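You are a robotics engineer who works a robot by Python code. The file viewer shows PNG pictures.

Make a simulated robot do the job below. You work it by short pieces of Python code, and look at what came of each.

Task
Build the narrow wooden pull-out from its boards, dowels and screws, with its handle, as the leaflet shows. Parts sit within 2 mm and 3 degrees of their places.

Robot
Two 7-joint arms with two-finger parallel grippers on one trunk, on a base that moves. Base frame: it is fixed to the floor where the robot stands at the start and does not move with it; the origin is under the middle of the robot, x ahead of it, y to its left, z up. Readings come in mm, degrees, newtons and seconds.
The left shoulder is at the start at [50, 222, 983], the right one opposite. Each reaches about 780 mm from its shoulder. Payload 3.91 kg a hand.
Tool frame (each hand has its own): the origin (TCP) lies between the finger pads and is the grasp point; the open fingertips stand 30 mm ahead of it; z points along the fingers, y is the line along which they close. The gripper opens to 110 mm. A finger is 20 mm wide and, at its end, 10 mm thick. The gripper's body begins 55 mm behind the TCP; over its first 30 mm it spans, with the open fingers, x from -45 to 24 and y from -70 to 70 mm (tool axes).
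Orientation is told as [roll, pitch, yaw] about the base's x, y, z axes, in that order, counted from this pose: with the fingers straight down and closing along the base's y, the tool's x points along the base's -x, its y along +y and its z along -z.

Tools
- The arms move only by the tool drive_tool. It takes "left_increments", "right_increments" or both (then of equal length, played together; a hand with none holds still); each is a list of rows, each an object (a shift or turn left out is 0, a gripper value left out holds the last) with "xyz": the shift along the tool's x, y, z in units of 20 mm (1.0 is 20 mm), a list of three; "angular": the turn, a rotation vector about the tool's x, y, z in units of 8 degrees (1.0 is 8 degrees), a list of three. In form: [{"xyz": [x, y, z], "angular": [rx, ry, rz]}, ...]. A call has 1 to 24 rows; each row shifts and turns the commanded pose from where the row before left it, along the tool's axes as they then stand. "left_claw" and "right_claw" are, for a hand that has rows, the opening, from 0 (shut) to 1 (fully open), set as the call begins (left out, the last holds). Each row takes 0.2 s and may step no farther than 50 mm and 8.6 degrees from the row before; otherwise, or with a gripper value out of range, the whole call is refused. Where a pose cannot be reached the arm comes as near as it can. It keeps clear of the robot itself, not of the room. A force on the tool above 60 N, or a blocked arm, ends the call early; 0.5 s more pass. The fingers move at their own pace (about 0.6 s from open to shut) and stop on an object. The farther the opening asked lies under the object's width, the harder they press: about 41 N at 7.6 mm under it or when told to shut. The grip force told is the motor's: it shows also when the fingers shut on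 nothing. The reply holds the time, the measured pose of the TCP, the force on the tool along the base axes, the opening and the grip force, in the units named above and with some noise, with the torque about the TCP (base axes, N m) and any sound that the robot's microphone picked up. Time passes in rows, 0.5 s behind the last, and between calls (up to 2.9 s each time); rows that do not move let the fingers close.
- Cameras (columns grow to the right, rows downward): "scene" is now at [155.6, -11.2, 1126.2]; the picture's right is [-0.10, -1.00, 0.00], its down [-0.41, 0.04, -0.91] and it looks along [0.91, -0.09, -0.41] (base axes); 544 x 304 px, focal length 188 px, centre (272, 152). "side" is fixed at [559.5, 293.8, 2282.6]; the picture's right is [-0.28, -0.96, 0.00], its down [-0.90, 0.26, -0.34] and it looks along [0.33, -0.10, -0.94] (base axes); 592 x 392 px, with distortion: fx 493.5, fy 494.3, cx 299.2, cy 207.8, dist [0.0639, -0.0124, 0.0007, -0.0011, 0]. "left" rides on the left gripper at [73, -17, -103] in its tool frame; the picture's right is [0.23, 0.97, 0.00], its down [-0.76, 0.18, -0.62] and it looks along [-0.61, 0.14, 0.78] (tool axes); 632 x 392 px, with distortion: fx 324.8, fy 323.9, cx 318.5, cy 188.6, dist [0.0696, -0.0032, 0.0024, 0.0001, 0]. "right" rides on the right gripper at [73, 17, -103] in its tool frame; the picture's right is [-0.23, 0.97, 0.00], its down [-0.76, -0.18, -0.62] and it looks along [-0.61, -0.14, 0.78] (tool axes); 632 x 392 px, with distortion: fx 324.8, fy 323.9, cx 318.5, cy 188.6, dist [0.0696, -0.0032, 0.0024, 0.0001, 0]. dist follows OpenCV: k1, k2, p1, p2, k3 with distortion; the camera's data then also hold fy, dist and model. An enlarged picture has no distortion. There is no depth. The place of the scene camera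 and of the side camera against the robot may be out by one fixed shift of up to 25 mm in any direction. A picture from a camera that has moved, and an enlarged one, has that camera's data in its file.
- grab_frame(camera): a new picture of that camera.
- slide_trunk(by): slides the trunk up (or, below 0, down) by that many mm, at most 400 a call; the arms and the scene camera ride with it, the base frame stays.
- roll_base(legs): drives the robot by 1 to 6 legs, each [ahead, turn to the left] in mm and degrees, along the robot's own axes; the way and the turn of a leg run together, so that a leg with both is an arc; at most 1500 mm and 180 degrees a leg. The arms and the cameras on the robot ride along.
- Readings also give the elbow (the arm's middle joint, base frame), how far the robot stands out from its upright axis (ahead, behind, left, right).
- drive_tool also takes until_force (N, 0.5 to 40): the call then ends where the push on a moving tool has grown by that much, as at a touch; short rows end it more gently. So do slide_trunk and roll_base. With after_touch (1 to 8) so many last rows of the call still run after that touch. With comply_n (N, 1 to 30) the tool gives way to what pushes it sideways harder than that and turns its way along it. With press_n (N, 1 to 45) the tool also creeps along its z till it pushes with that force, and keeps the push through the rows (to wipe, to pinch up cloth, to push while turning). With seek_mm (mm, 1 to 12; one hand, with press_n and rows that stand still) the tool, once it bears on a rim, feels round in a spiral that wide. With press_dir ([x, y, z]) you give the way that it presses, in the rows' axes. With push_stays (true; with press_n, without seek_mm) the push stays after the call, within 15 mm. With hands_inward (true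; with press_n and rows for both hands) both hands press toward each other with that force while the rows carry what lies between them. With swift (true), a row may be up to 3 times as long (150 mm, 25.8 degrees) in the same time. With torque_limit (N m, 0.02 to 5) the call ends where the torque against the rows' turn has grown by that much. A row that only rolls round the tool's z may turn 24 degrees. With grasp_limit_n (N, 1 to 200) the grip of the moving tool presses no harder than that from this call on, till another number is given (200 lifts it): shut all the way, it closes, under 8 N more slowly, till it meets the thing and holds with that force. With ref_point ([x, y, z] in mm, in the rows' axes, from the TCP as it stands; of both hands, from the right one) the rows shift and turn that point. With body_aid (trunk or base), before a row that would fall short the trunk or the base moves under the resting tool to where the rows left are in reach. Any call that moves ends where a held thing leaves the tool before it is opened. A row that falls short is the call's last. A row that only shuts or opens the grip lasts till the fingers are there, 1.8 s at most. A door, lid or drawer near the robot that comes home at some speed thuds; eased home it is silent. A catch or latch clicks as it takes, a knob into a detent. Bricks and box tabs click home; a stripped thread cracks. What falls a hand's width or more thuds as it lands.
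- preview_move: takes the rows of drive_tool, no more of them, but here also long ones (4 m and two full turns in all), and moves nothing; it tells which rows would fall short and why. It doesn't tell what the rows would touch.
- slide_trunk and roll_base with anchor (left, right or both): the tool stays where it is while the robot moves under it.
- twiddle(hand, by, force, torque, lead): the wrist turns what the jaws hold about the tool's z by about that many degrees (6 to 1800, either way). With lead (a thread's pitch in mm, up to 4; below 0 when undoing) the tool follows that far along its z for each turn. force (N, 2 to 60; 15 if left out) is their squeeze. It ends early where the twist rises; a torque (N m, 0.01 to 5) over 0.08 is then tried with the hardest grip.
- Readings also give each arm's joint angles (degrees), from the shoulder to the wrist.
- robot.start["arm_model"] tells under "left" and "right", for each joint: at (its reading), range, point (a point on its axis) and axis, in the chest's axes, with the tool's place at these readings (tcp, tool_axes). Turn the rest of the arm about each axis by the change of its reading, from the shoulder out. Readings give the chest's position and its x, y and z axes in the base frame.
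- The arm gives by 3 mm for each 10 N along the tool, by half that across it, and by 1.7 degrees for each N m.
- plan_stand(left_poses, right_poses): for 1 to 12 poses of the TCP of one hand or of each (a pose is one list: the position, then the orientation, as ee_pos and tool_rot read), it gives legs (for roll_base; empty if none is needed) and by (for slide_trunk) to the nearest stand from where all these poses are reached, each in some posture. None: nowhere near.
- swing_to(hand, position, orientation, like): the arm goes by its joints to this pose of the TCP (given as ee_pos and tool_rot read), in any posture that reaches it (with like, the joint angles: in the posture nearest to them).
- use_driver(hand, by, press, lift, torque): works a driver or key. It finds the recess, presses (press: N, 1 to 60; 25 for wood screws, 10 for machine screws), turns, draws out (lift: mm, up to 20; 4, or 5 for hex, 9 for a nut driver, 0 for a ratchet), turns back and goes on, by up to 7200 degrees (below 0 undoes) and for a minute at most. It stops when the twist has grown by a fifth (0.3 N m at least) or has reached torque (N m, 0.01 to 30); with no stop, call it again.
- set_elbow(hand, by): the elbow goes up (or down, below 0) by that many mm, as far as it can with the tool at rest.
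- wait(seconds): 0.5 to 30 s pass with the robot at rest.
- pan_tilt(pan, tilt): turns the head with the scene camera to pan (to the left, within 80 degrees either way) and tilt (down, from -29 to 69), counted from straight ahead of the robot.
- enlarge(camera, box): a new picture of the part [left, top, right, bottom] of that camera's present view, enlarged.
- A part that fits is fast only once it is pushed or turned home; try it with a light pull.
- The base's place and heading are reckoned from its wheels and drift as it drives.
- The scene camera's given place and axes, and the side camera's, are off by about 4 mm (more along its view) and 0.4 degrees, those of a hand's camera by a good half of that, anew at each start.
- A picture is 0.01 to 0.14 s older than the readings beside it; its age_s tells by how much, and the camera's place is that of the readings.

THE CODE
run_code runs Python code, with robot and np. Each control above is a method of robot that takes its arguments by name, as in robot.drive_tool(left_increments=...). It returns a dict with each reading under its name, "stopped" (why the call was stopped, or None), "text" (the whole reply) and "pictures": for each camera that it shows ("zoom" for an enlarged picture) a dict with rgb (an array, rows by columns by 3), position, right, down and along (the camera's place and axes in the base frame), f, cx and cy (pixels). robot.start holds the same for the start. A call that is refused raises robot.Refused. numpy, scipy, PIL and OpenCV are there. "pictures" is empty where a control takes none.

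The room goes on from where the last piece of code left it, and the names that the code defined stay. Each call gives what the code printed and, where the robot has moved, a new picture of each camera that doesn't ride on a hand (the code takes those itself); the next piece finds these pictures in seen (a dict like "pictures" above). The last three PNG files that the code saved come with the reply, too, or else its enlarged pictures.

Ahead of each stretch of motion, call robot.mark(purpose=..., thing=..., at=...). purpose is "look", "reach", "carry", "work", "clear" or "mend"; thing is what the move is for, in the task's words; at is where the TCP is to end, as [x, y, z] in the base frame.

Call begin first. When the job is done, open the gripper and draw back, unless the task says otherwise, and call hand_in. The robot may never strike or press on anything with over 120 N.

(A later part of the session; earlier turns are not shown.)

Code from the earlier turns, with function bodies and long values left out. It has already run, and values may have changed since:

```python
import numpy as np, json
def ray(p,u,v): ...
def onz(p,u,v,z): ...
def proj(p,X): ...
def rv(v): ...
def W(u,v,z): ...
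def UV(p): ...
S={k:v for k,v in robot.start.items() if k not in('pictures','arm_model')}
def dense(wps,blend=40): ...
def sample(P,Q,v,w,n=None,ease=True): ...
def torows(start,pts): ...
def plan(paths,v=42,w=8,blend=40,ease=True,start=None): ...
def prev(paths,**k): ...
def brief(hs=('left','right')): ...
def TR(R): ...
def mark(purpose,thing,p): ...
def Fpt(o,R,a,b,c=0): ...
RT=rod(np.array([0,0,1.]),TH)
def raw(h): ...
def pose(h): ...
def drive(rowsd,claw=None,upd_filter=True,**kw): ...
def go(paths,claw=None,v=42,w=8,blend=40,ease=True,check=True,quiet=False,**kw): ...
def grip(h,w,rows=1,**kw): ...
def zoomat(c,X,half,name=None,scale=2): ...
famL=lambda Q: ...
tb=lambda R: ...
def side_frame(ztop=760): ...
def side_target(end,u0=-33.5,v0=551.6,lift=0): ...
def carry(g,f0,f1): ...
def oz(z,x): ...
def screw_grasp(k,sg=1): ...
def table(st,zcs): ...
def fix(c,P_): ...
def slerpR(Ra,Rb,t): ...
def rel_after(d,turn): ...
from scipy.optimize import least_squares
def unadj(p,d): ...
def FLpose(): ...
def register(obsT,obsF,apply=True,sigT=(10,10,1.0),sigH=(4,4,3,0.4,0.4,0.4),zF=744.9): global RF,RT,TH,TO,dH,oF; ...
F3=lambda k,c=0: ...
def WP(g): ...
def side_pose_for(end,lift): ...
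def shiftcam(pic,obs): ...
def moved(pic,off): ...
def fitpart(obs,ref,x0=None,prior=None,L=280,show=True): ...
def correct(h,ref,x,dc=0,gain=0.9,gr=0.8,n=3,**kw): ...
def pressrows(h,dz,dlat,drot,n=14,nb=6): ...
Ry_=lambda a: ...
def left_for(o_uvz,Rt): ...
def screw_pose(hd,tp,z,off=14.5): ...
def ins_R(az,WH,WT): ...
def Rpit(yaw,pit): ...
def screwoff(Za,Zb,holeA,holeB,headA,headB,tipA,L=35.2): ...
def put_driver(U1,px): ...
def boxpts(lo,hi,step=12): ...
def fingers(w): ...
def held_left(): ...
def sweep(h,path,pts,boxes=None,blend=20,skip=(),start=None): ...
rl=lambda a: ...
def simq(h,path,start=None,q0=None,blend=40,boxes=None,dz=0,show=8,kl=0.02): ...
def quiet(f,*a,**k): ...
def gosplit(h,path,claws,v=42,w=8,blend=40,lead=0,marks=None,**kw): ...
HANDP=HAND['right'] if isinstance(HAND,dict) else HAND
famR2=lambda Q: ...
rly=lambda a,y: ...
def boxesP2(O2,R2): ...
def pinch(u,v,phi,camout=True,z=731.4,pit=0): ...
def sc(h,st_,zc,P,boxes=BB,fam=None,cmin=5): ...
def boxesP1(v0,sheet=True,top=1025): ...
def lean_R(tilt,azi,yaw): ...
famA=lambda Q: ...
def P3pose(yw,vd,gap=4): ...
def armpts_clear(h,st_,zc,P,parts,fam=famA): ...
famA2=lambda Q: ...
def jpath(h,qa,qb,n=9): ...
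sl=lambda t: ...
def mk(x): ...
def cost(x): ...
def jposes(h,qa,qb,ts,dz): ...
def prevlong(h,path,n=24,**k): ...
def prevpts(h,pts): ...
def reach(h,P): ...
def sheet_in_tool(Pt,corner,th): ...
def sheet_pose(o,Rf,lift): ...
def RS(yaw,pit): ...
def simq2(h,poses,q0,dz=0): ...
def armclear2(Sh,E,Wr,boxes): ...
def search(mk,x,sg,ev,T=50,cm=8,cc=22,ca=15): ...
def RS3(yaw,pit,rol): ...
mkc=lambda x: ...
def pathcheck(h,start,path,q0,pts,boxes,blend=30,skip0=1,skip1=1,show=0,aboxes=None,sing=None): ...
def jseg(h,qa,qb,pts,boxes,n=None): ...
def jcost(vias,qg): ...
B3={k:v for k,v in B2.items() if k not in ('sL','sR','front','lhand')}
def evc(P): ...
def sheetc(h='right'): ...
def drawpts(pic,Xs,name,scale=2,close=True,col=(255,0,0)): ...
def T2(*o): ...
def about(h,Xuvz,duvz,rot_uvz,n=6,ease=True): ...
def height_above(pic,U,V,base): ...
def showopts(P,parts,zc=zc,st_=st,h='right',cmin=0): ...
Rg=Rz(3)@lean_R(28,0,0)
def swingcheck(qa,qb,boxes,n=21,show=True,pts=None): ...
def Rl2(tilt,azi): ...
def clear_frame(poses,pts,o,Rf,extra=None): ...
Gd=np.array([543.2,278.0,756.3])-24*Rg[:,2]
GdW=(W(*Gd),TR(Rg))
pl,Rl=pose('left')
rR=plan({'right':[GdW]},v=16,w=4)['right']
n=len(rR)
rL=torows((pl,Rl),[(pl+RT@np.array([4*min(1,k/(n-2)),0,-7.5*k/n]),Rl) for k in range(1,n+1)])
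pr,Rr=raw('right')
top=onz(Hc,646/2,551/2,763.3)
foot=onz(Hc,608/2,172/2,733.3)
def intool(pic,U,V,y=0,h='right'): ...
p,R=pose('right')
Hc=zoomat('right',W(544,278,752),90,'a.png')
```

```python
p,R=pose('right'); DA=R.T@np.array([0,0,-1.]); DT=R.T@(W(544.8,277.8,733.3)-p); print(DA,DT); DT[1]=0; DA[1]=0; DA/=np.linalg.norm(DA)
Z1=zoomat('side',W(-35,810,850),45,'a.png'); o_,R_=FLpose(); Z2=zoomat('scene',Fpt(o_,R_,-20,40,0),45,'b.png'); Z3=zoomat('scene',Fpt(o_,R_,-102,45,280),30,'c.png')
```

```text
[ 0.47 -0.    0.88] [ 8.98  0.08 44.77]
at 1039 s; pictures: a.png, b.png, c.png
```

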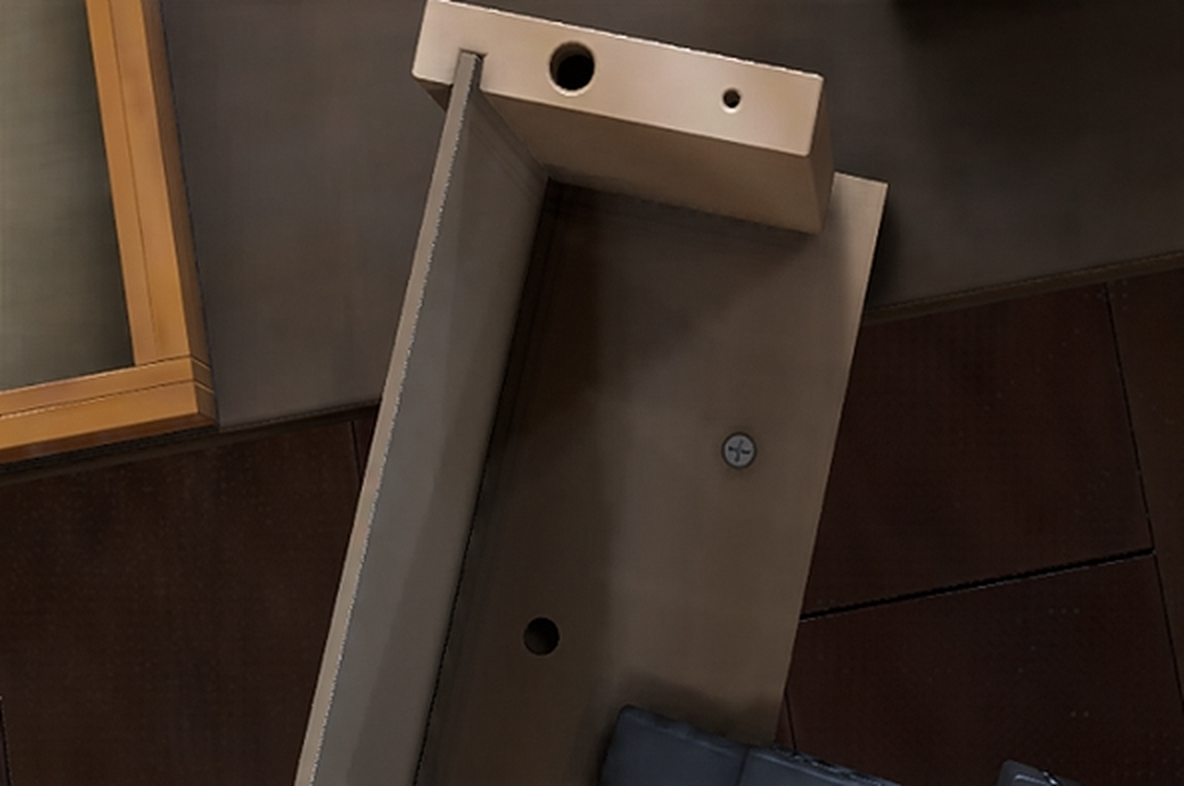

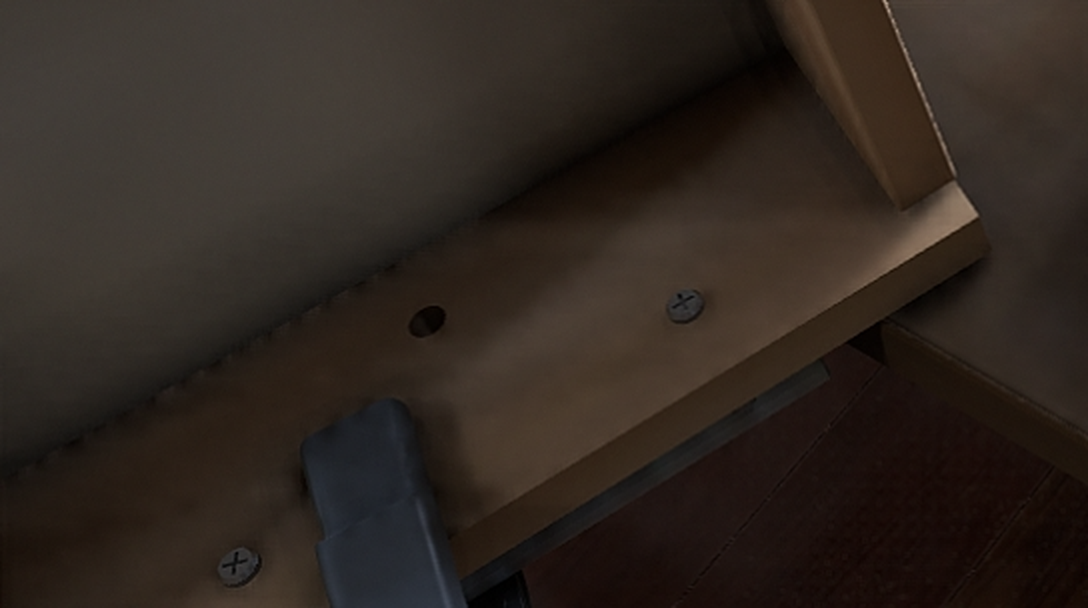

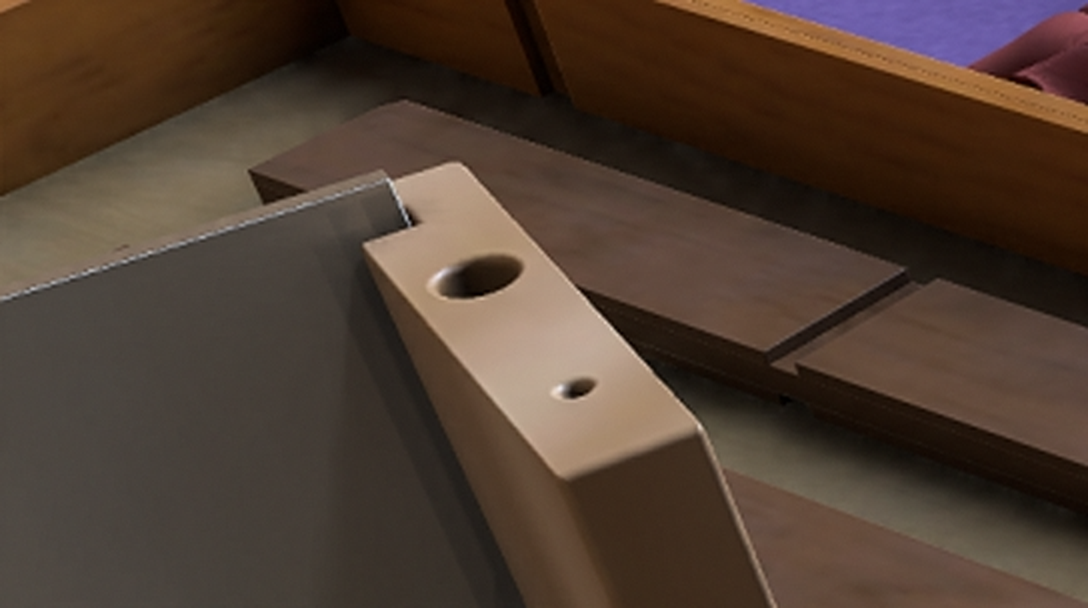

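```python
def fitframe(obs,o0,R0_,show=True,prior=(20,20,20,5,5,5)):
    "obs: (pic,U,V,(a,b,c)); returns origin and axes (base frame)"
    def un(x): return o0+x[:3],rv(x[3:])@R0_
    def res(x):
        o,Rf=un(x); e=[]
        for pic,U,V,X in obs:
            Xw=Fpt(o,Rf,*X); dist=(Xw-pic['position'])@pic['along']; e+=list((proj(pic,Xw)-[U/2,V/2])*dist/pic['f']/0.5)
        return np.r_[e,x/np.array(prior)]
    s=least_squares(res,np.zeros(6)); o,Rf=un(s.x); M=RT.T@Rf
    if show: print('origin',UV(o).round(1),'yaw',round(np.degrees(np.arctan2(M[1,0],M[0,0])),2),'c axis',M[:,2].round(4),'res',(s.fun[:-6]*0.5).reshape(-1,2).round(1).tolist())
    return o,Rf
o_,R_=FLpose()
oF,RF=fitframe([(Z1,541.5,636,F3('mid')),(Z1,739,450.5,F3('hR',2)),(Z1,887,184,F3('TR')),(Z1,572,68,F3('dR',280)),(Z1,732,99.5,F3('sR',280)),
 (Z2,427,321,F3('mid')),(Z2,685,303,F3('hR',2)),(Z2,237,563,F3('hL',2)),(Z2,979,214,F3('TR')),(Z3,476,277,F3('dR',280)),(Z3,574,388,F3('sR',280))],o_,R_)
def dowel_pose(X,cax,xdir,above):
    "tool pose with the held dowel's tip `above` over X along cax, the camera toward xdir"
    a=-cax/np.linalg.norm(cax); y=np.cross(a,xdir); y/=np.linalg.norm(y); Mw=np.c_[np.cross(y,a),y,a]
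    yt=np.array([0,1.,0])-DA*DA[1]; yt/=np.linalg.norm(yt); Mt=np.c_[np.cross(yt,DA),yt,DA]; Rt=Mw@Mt.T
    return X+cax*above-Rt@DT,Rt
HM=Fpt(oF,RF,*F3('mid')); cax=RF[:,2]
PI=dowel_pose(HM,cax,-RF[:,0],10); print(UV(HM),UV(PI[0]),(RT.T@PI[1]).round(2))
p,R=pose('right')
pathB=[(p+RT@np.array([-10,0,45]),R),(W(470,315,860),slerpR(R,Rl2(5,35),0.2)),(W(260,500,880),Rl2(5,35)),(W(30,625,880),Rl2(5,60)),(W(-75,700,880),Rl2(20,67)),(PI[0]+RF@np.array([-25,0,32]),PI[1]),PI]
m=pathcheck('right',(p,R),pathB,S['right_joint angles'],np.r_[HANDP,fingers(8)],B3,show=6,skip0=2,skip1=0)
poses=sample(*dense([(p,R)]+pathB+[dowel_pose(HM,cax,-RF[:,0],-10)],30),10,3,ease=False)[0]
print(clear_frame(poses,np.r_[HANDP,fingers(8)],UV(oF),RT.T@RF))
print(prev({'right':pathB})['text'][:200])
```

```text
origin [-78.9 778.2 745.1] yaw 67.67 c axis [-0.01  0.02  1.  ] res [[-0.7, 0.4], [-0.9, -0.5], [-0.0, 0.5], [0.3, -0.4], [0.2, 0.5], [-0.0, 0.7], [0.3, -0.3], [0.8, 0.5], [0.2, 0.8], [0.2, -0.9], [-0.3, -0.6]]
[-58.27 828.53 744.56] [-63.86 817.4  798.47] [[-0.33 -0.92  0.19]
 [-0.83  0.38  0.42]
 [-0.46 -0.02 -0.89]]
   [527. 277. 798.] [ 128.  119. -130.   67. -117.   53. -152.] E [ 176.  170. 1030.] 17
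   [411. 367. 866.] [ 116.  123. -115.  102. -116.   76. -144.] E [ 157.  142. 1048.] 24
   [265. 494. 879.] [ 117.  107. -123.  121. -104.   85. -128.] E [ 210.  198. 1078.] 23
   [115. 579. 880.] [ 114.   76. -129.  135. -102.   74. -102.] E [ 256.  332. 1145.] 9
   [-49. 682. 880.] [ 105.   30. -118.  129. -110.   70.  -73.] E [ 178.  548. 1181.] 15
   [-64. 817. 798.] [  92.   13. -123.   97. -123.   61.  -78.] E [ 110.  612. 1121.] 24
{'yellow': 44, 'cloths': 42, 'sill': 30} arm 44 margin 9 n 43
{'sL': np.float64(35.0), 'sR': np.float64(31.4), 'sheet': np.float64(9.8), 'front': np.float64(2.6)}
every row is in reach
at 1041 s; pictures: scene, side
```

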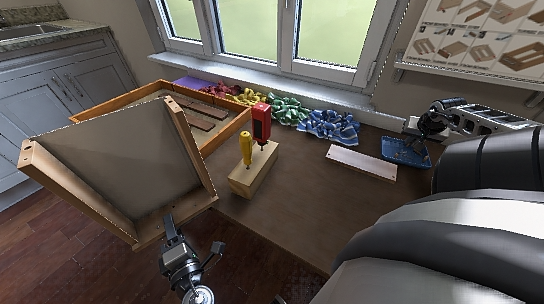

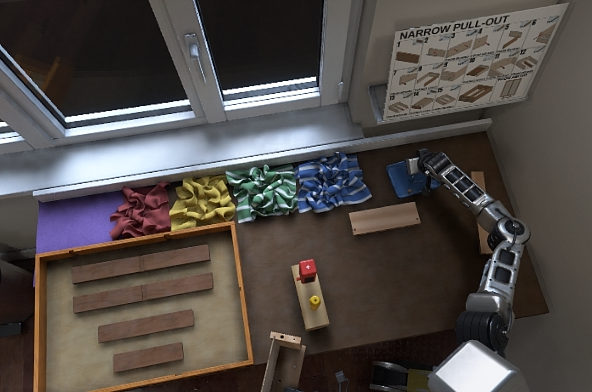

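```python
mark('carry','dowel',dowel_pose(HM,cax,-RF[:,0],-10)[0])
r=go({'right':pathB[:5]},v=42,w=7,blend=40)
assert not r['stopped']
PI=dowel_pose(HM-RF[:,0]*3,cax,-RF[:,0],13)
r=go({'right':[(PI[0]+RF@np.array([-25,0,28]),PI[1]),PI]},v=24,w=4,blend=30)
brief(['left'])
Hc=zoomat('right',HM+cax*8,70,'a.png'); Lc=zoomat('left',HM+cax*15,70,'b.png'); Z1=zoomat('side',HM,25,'c.png')
```

```text
right: uvz [-75.56 699.59 880.92] z_ax [ 0.13  0.32 -0.94] x_ax [-0.37 -0.86 -0.34] F [-0.33  0.37  0.8 ] T [-0.02 -0.01  0.03] w 5.9 g 40.8
    q [99.5, 25.5, -112.5, 126.6, -114.4, 75.6, -71.6] elbow [ 160.13  570.2  1157.2 ]
right: uvz [-66.68 814.33 800.76] z_ax [ 0.19  0.42 -0.89] x_ax [-0.33 -0.83 -0.46] F [ 0.92  0.89 -0.4 ] T [-0.02 -0.02  0.01] w 5.9 g 41.2
    q [88.7, 14.6, -117.7, 97.7, -125.9, 65.1, -80.3] elbow [ 115.69  602.25 1102.2 ]
left: uvz [-95.7  791.72 719.46] z_ax [ 0.46  0.89 -0.01] x_ax [ 0.89 -0.46  0.01] F [-0.71  0.04 -5.3 ] T [-0.11  0.    0.  ] w 50.4 g 41.1
    q [7.1, 4.4, -58.7, 72.2, -95.7, -51.3, -156.3] elbow [-444.94  558.37  827.1 ]
at 1049 s; pictures: scene, side, a.png, b.png, c.png
```

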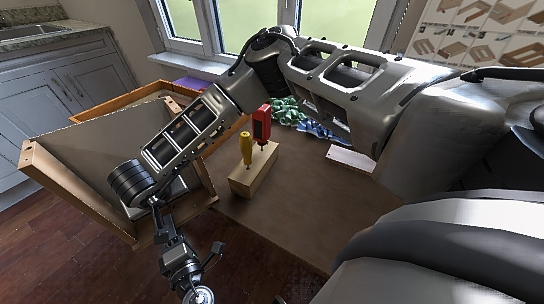

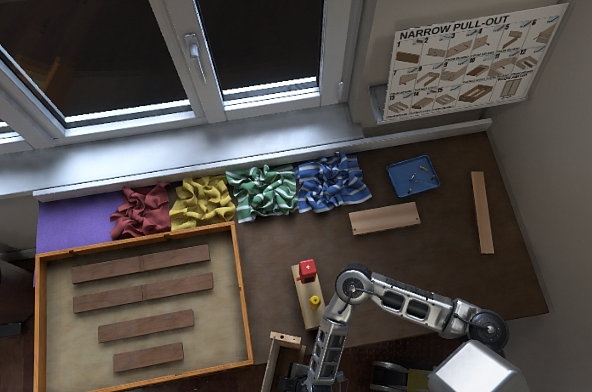

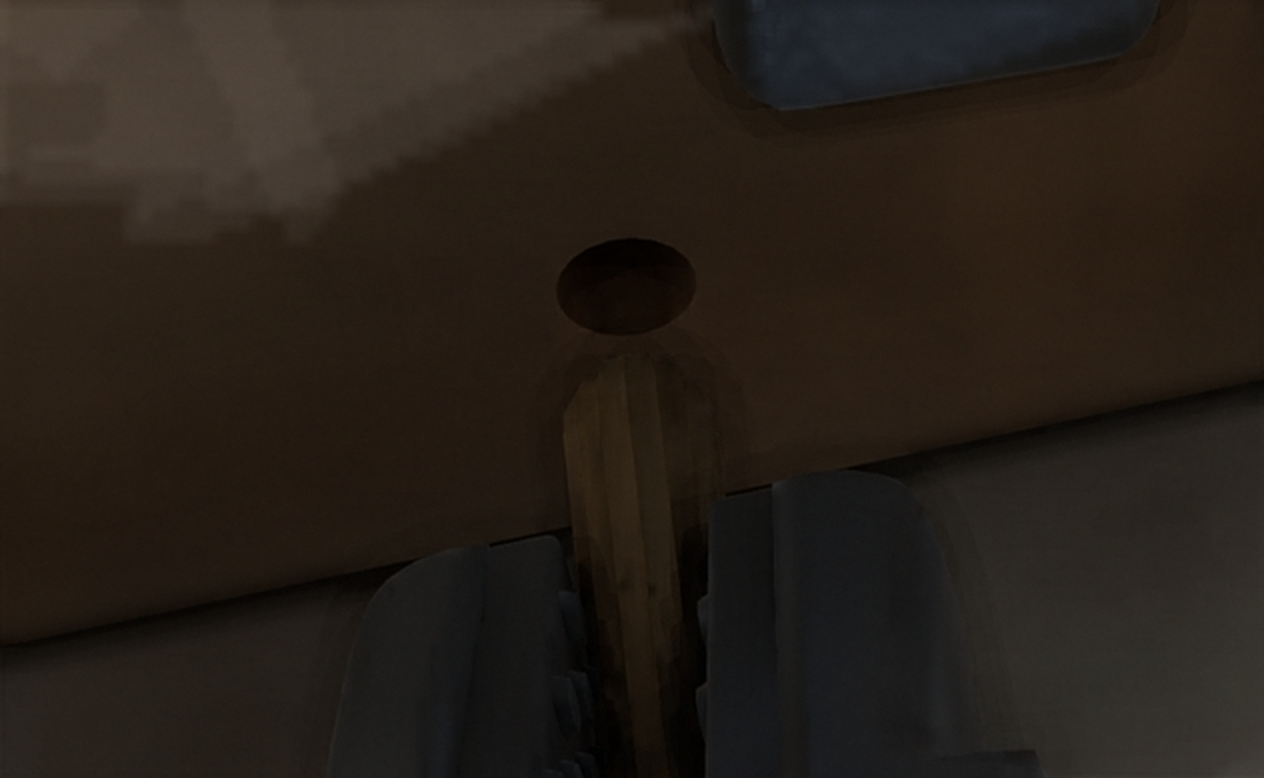

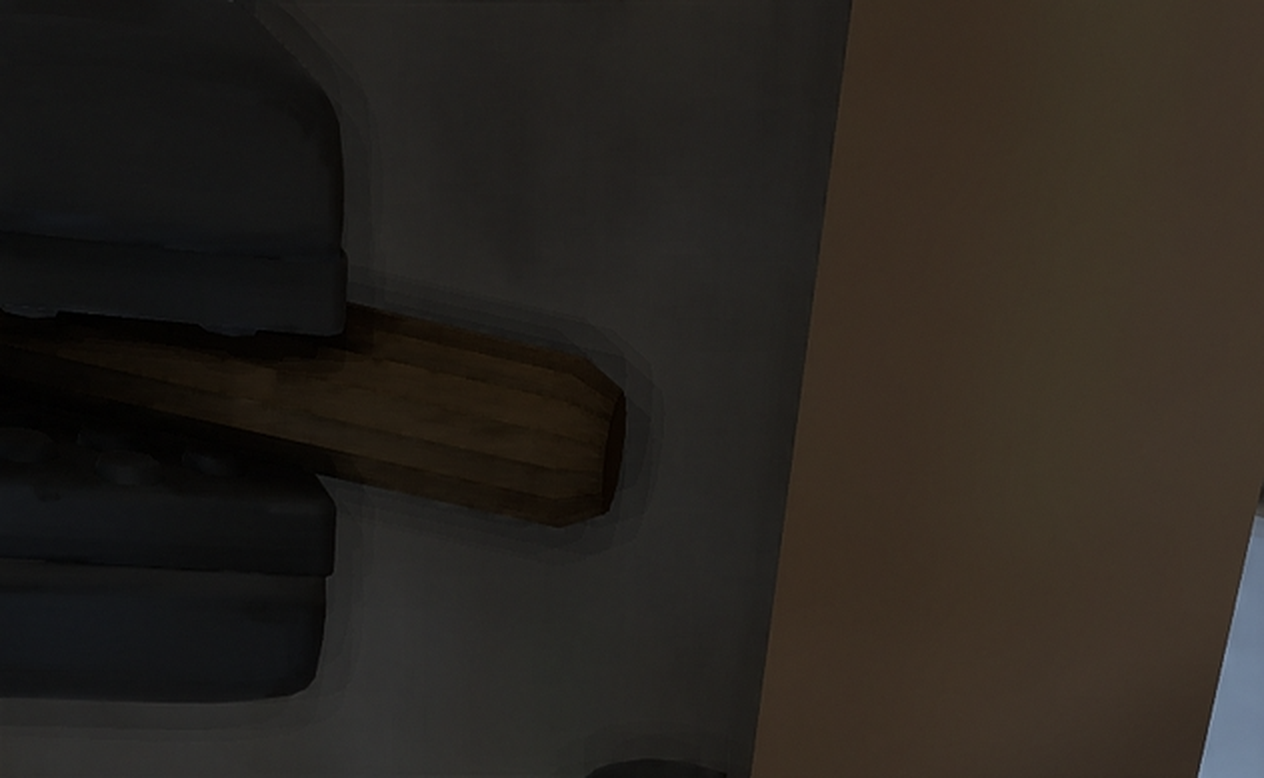

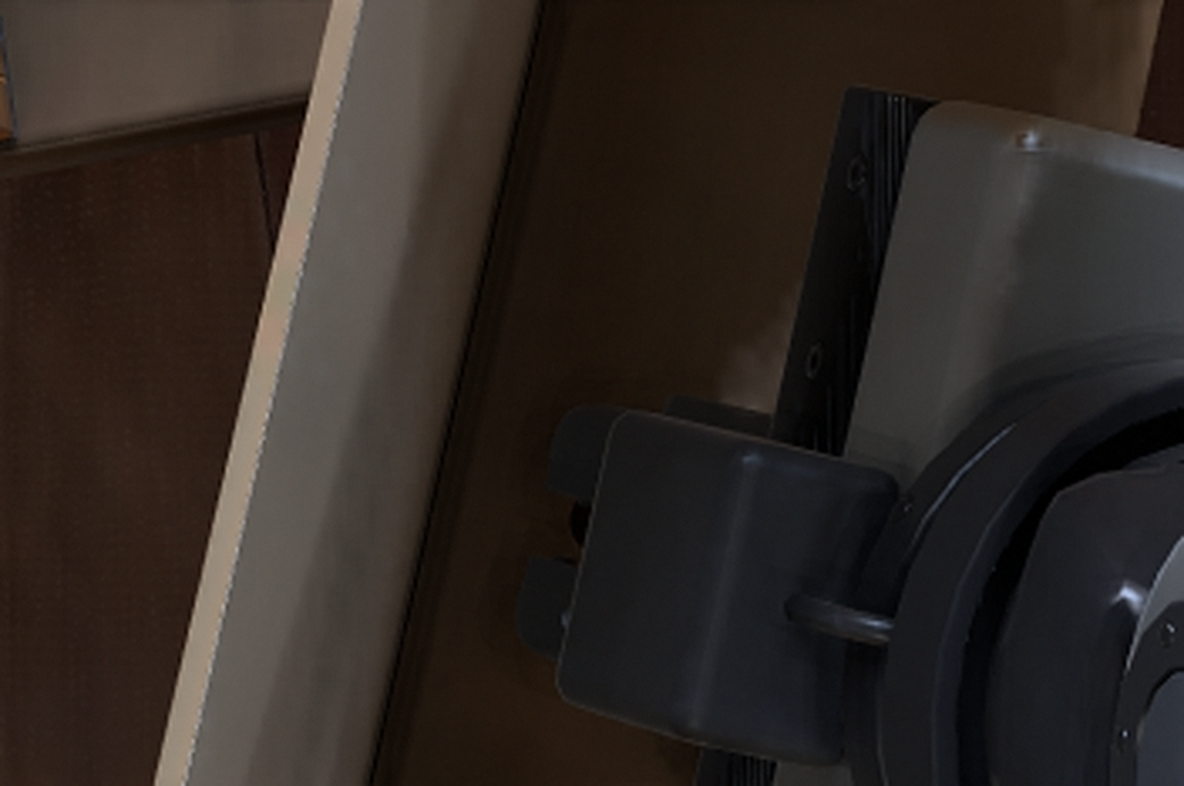

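```python
def inF(X): return RF.T@(X-oF)   # (b,a,c)
def onF(pic,U,V,axis,val):
    o,d=ray(pic,U/2,V/2); o=inF(o); d=RF.T@d; return o+d*(val-o[axis])/d[axis]
p,R=pose('right'); pr,Rr=raw('right')
print('tip model',inF(p+R@DT),'proj',proj(Hc,p+R@DT)*2)
print('left cam at',inF(Lc['position']),'edge',onF(Lc,852,0,0,0),onF(Lc,751,778,0,0),'lower edge',onF(Lc,1197,778,0,0),'tip',onF(Lc,613,452,0,52))
for c_ in (-1,0,1): print('hole',onF(Hc,626,286,2,c_))
print('dowel axis',RF.T@R@DA)
from PIL import Image
Image.fromarray((255*(Hc['rgb']/255.)**0.5).astype(np.uint8)).resize((1264,778),Image.BICUBIC).save('a.png')
```

```text
tip model [50.44  1.25 12.28] proj [643.69 399.72]
left cam at [-102.68  -42.69   -8.78] edge [  0.   -27.9    1.09] [ 0.   -2.12  1.17] lower edge [  0.    -5.6  -14.46] tip [52.    2.82 15.08]
hole [56.74 -0.07 -1.  ]
hole [55.6   0.12 -0.  ]
hole [54.46  0.3   1.  ]
dowel axis [ 0. -0. -1.]
at 1049 s; pictures: a.png
```

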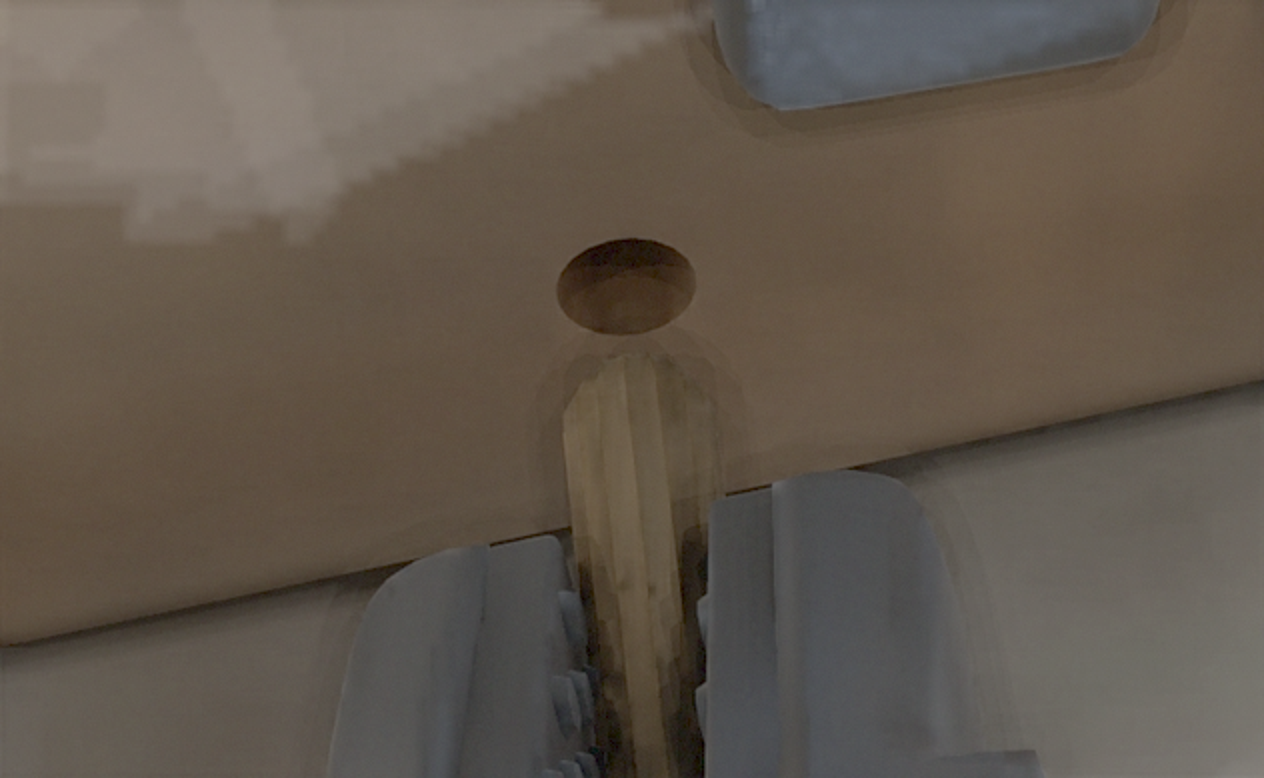

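```python
p,R=pose('right')
d=np.array([6.6,-1.1,-8.3])
pts=[(p+RF@(d*f),R) for f in (0.3,0.75,1.0)]
r=drive({'right':torows((p,R),pts)}); brief(['right'])
Hc=zoomat('right',HM+cax*8,70); Lc=zoomat('left',HM+cax*15,70)
def bright(pic,name,g=0.5):
    H,Wd=pic['rgb'].shape[:2]; Image.fromarray((255*(pic['rgb']/255.)**g).astype(np.uint8)).resize((2*Wd,2*H),Image.BICUBIC).save(name)
bright(Hc,'a.png'); bright(Lc,'b.png'); Z1=zoomat('side',HM,16); bright(Z1,'c.png')
p,R=pose('right'); print('tip model',inF(p+R@DT),'proj',proj(Hc,p+R@DT)*2)
```

```text
right: uvz [-63.29 819.63 791.51] z_ax [ 0.19  0.41 -0.89] x_ax [-0.33 -0.83 -0.46] F [ 0.52 -0.15 -0.3 ] T [ 0.01  0.01 -0.04] w 5.9 g 41.3
    q [87.6, 14.1, -118.1, 95.4, -126.1, 63.9, -81.2] elbow [ 110.82  607.24 1100.1 ]
tip model [56.63  0.28  3.05] proj [638.17 336.11]
at 1053 s; pictures: scene, side, a.png, b.png, c.png
```

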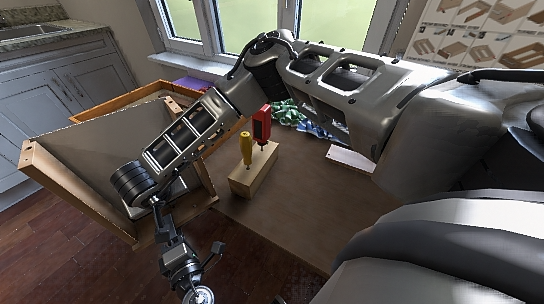

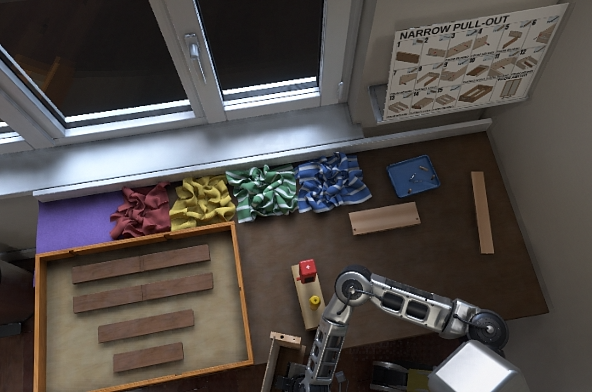

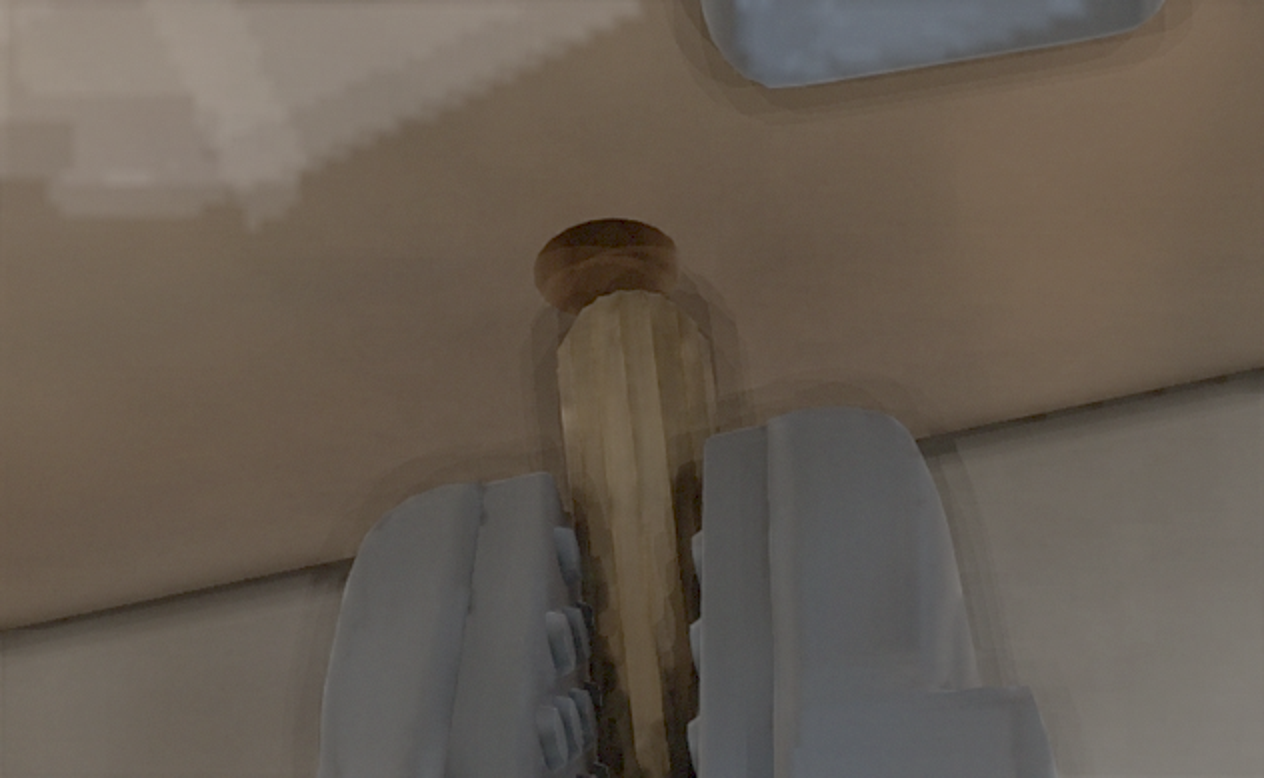

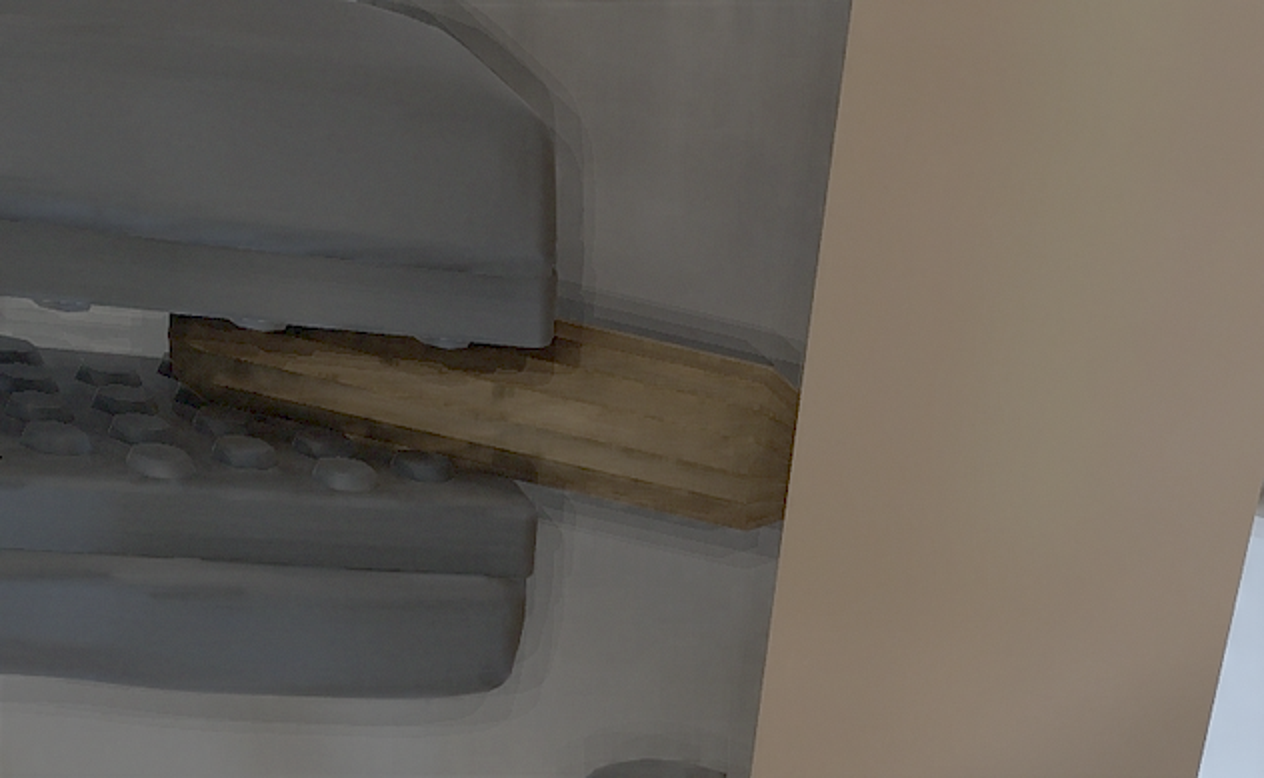

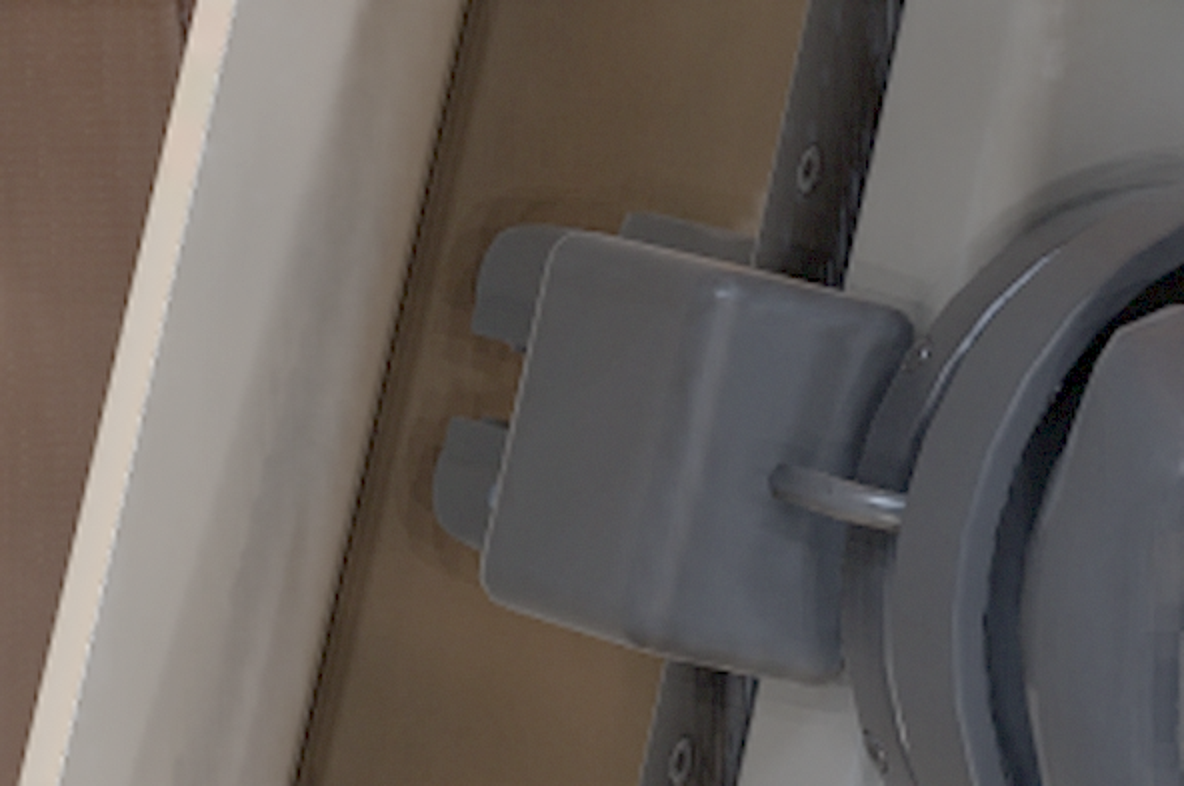

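```python
print('edge',onF(Lc,852,0,0,0),onF(Lc,751,778,0,0),'tip',onF(Lc,800,458,0,55))
tipL=onF(Lc,800,458,0,55)[2]-onF(Lc,790,458,0,0)[2]*1.2
tm=inF(p+R@DT); cf=tm[2]-tipL; print(tipL,cf)
hole_=onF(Hc,606,267,2,cf); tip_=onF(Hc,633,336,2,tm[2]); print('hole',hole_,'tip',tip_,hole_-tip_)
```

```text
edge [  0.   -27.9    1.09] [ 0.   -2.12  1.17] tip [55.    1.88  6.07]
4.60807228401352 -1.5606698544446864
hole [56.17 -0.98 -1.56] tip [56.53  0.02  3.05] [-0.36 -1.   -4.61]
at 1053 s; pictures: none, as the robot has not moved
```

```python
mark('work','dowel',dowel_pose(HM,cax,-RF[:,0],-10)[0])
p,R=pose('right')
D=[(-0.2,-0.6,-1.2),(-0.35,-1.0,-2.8),(-0.35,-1.0,-4.6),(-0.35,-1.0,-6.5),(-0.35,-1.0,-8.5),(-0.35,-1.0,-10.5)]
r=drive({'right':torows((p,R),[(p+RF@np.array(d),R) for d in D])},until_force=12); brief()
print('F in frame',RF.T@np.array(S['right_ft_force']))
Hc=zoomat('right',HM+cax*8,70); Lc=zoomat('left',HM+cax*15,70); bright(Hc,'a.png'); bright(Lc,'b.png')
```

```text
left: uvz [-95.7  791.72 719.46] z_ax [ 0.46  0.89 -0.01] x_ax [ 0.89 -0.46  0.01] F [ 0.74 -0.44 -5.7 ] T [-0.18 -0.09  0.02] w 50.4 g 41.3
    q [7.1, 4.4, -58.7, 72.2, -95.7, -51.3, -156.2] elbow [-444.94  558.37  827.1 ]
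right: uvz [-62.39 819.43 783.73] z_ax [ 0.19  0.42 -0.89] x_ax [-0.33 -0.82 -0.46] F [0.95 0.59 2.8 ] T [ 0.01 -0.04 -0.02] w 5.9 g 41.3
    q [86.8, 14.0, -118.5, 94.8, -127.2, 63.3, -80.8] elbow [ 115.32  606.34 1093.5 ]
F in frame [ 0.88 -0.71  2.8 ]
at 1055 s; pictures: scene, side, a.png, b.png
```

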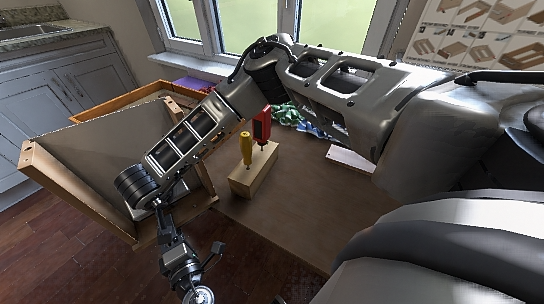

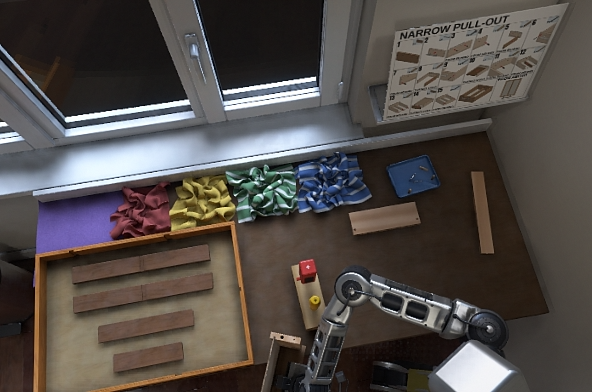

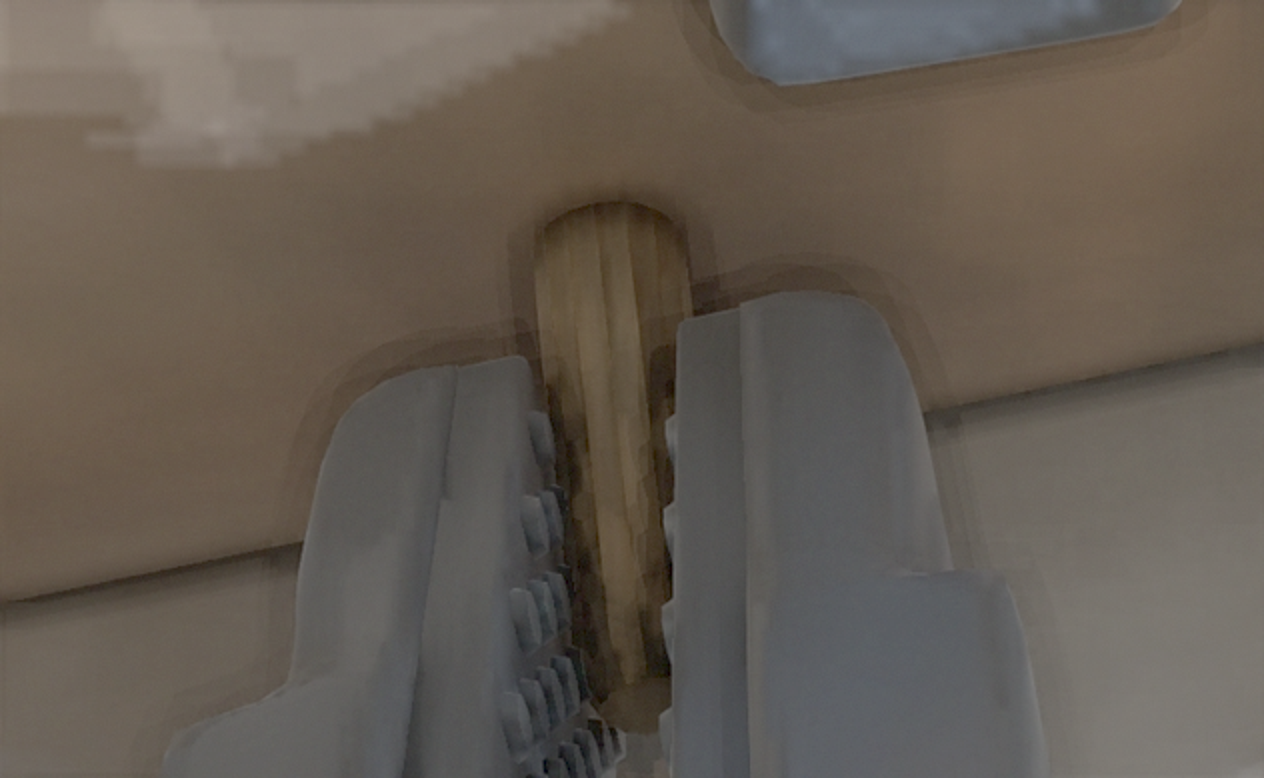

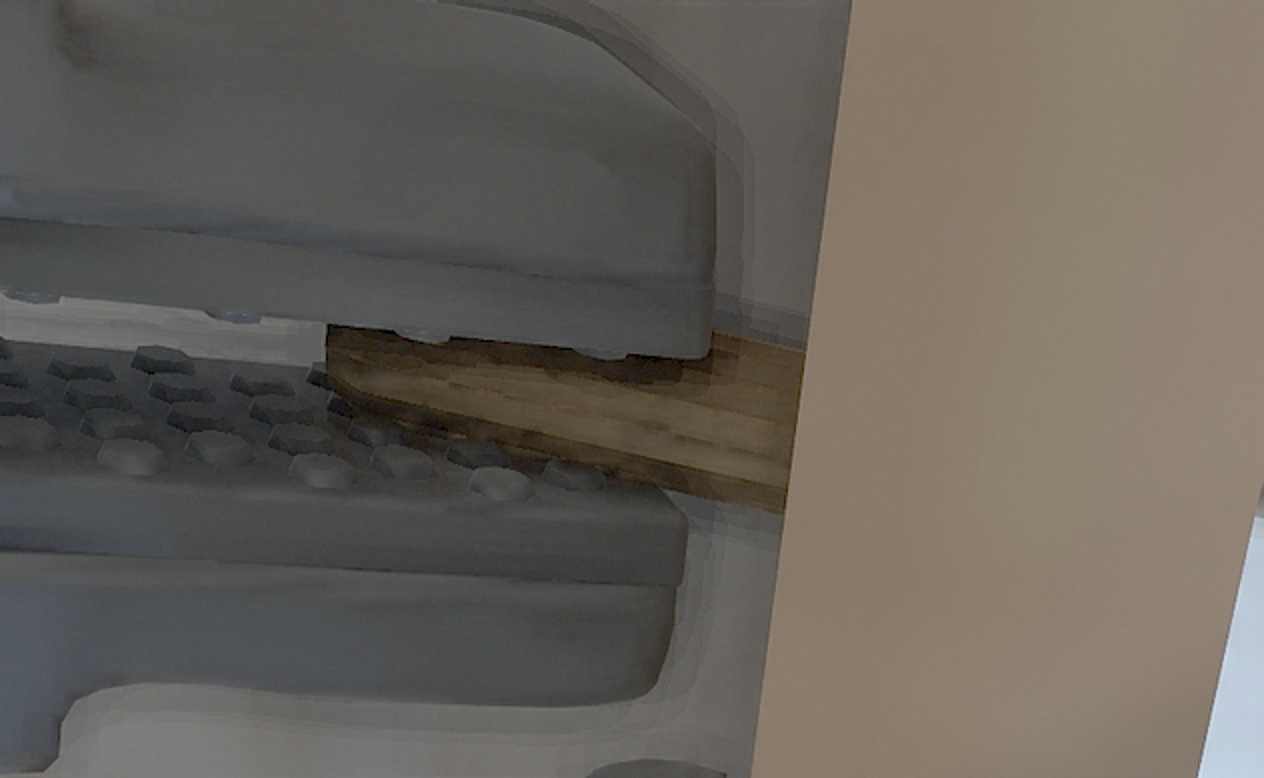

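```python
p,R=pose('right')
r=drive({'right':torows((p,R),[(p-cax*1.5*k,R) for k in range(1,12)])},until_force=24); brief()
print('F in frame',RF.T@np.array(S['right_ft_force']))
Hc=zoomat('right',HM+cax*8,70); Lc=zoomat('left',HM+cax*15,70); bright(Hc,'a.png'); bright(Lc,'b.png')
```

```text
left: uvz [-95.7  791.72 719.46] z_ax [ 0.46  0.89 -0.01] x_ax [ 0.89 -0.46  0.01] F [  2.1   2.3 -14. ] T [-0.25 -0.34 -0.04] w 50.4 g 40.8
    q [7.3, 4.4, -58.8, 71.8, -95.9, -51.4, -155.2] elbow [-439.82  558.43  829.3 ]
right: uvz [-62.18 819.16 767.23] z_ax [ 0.19  0.42 -0.89] x_ax [-0.33 -0.82 -0.46] F [-0.14 -1.82 21.  ] T [ 0.07 -0.18 -0.02] w 5.9 g 41.0
    q [85.5, 13.6, -119.1, 94.0, -129.0, 63.0, -79.9] elbow [ 113.92  609.62 1088.3 ]
F in frame [-1.96 -0.93 20.97]
at 1060 s; pictures: scene, side, a.png, b.png
```

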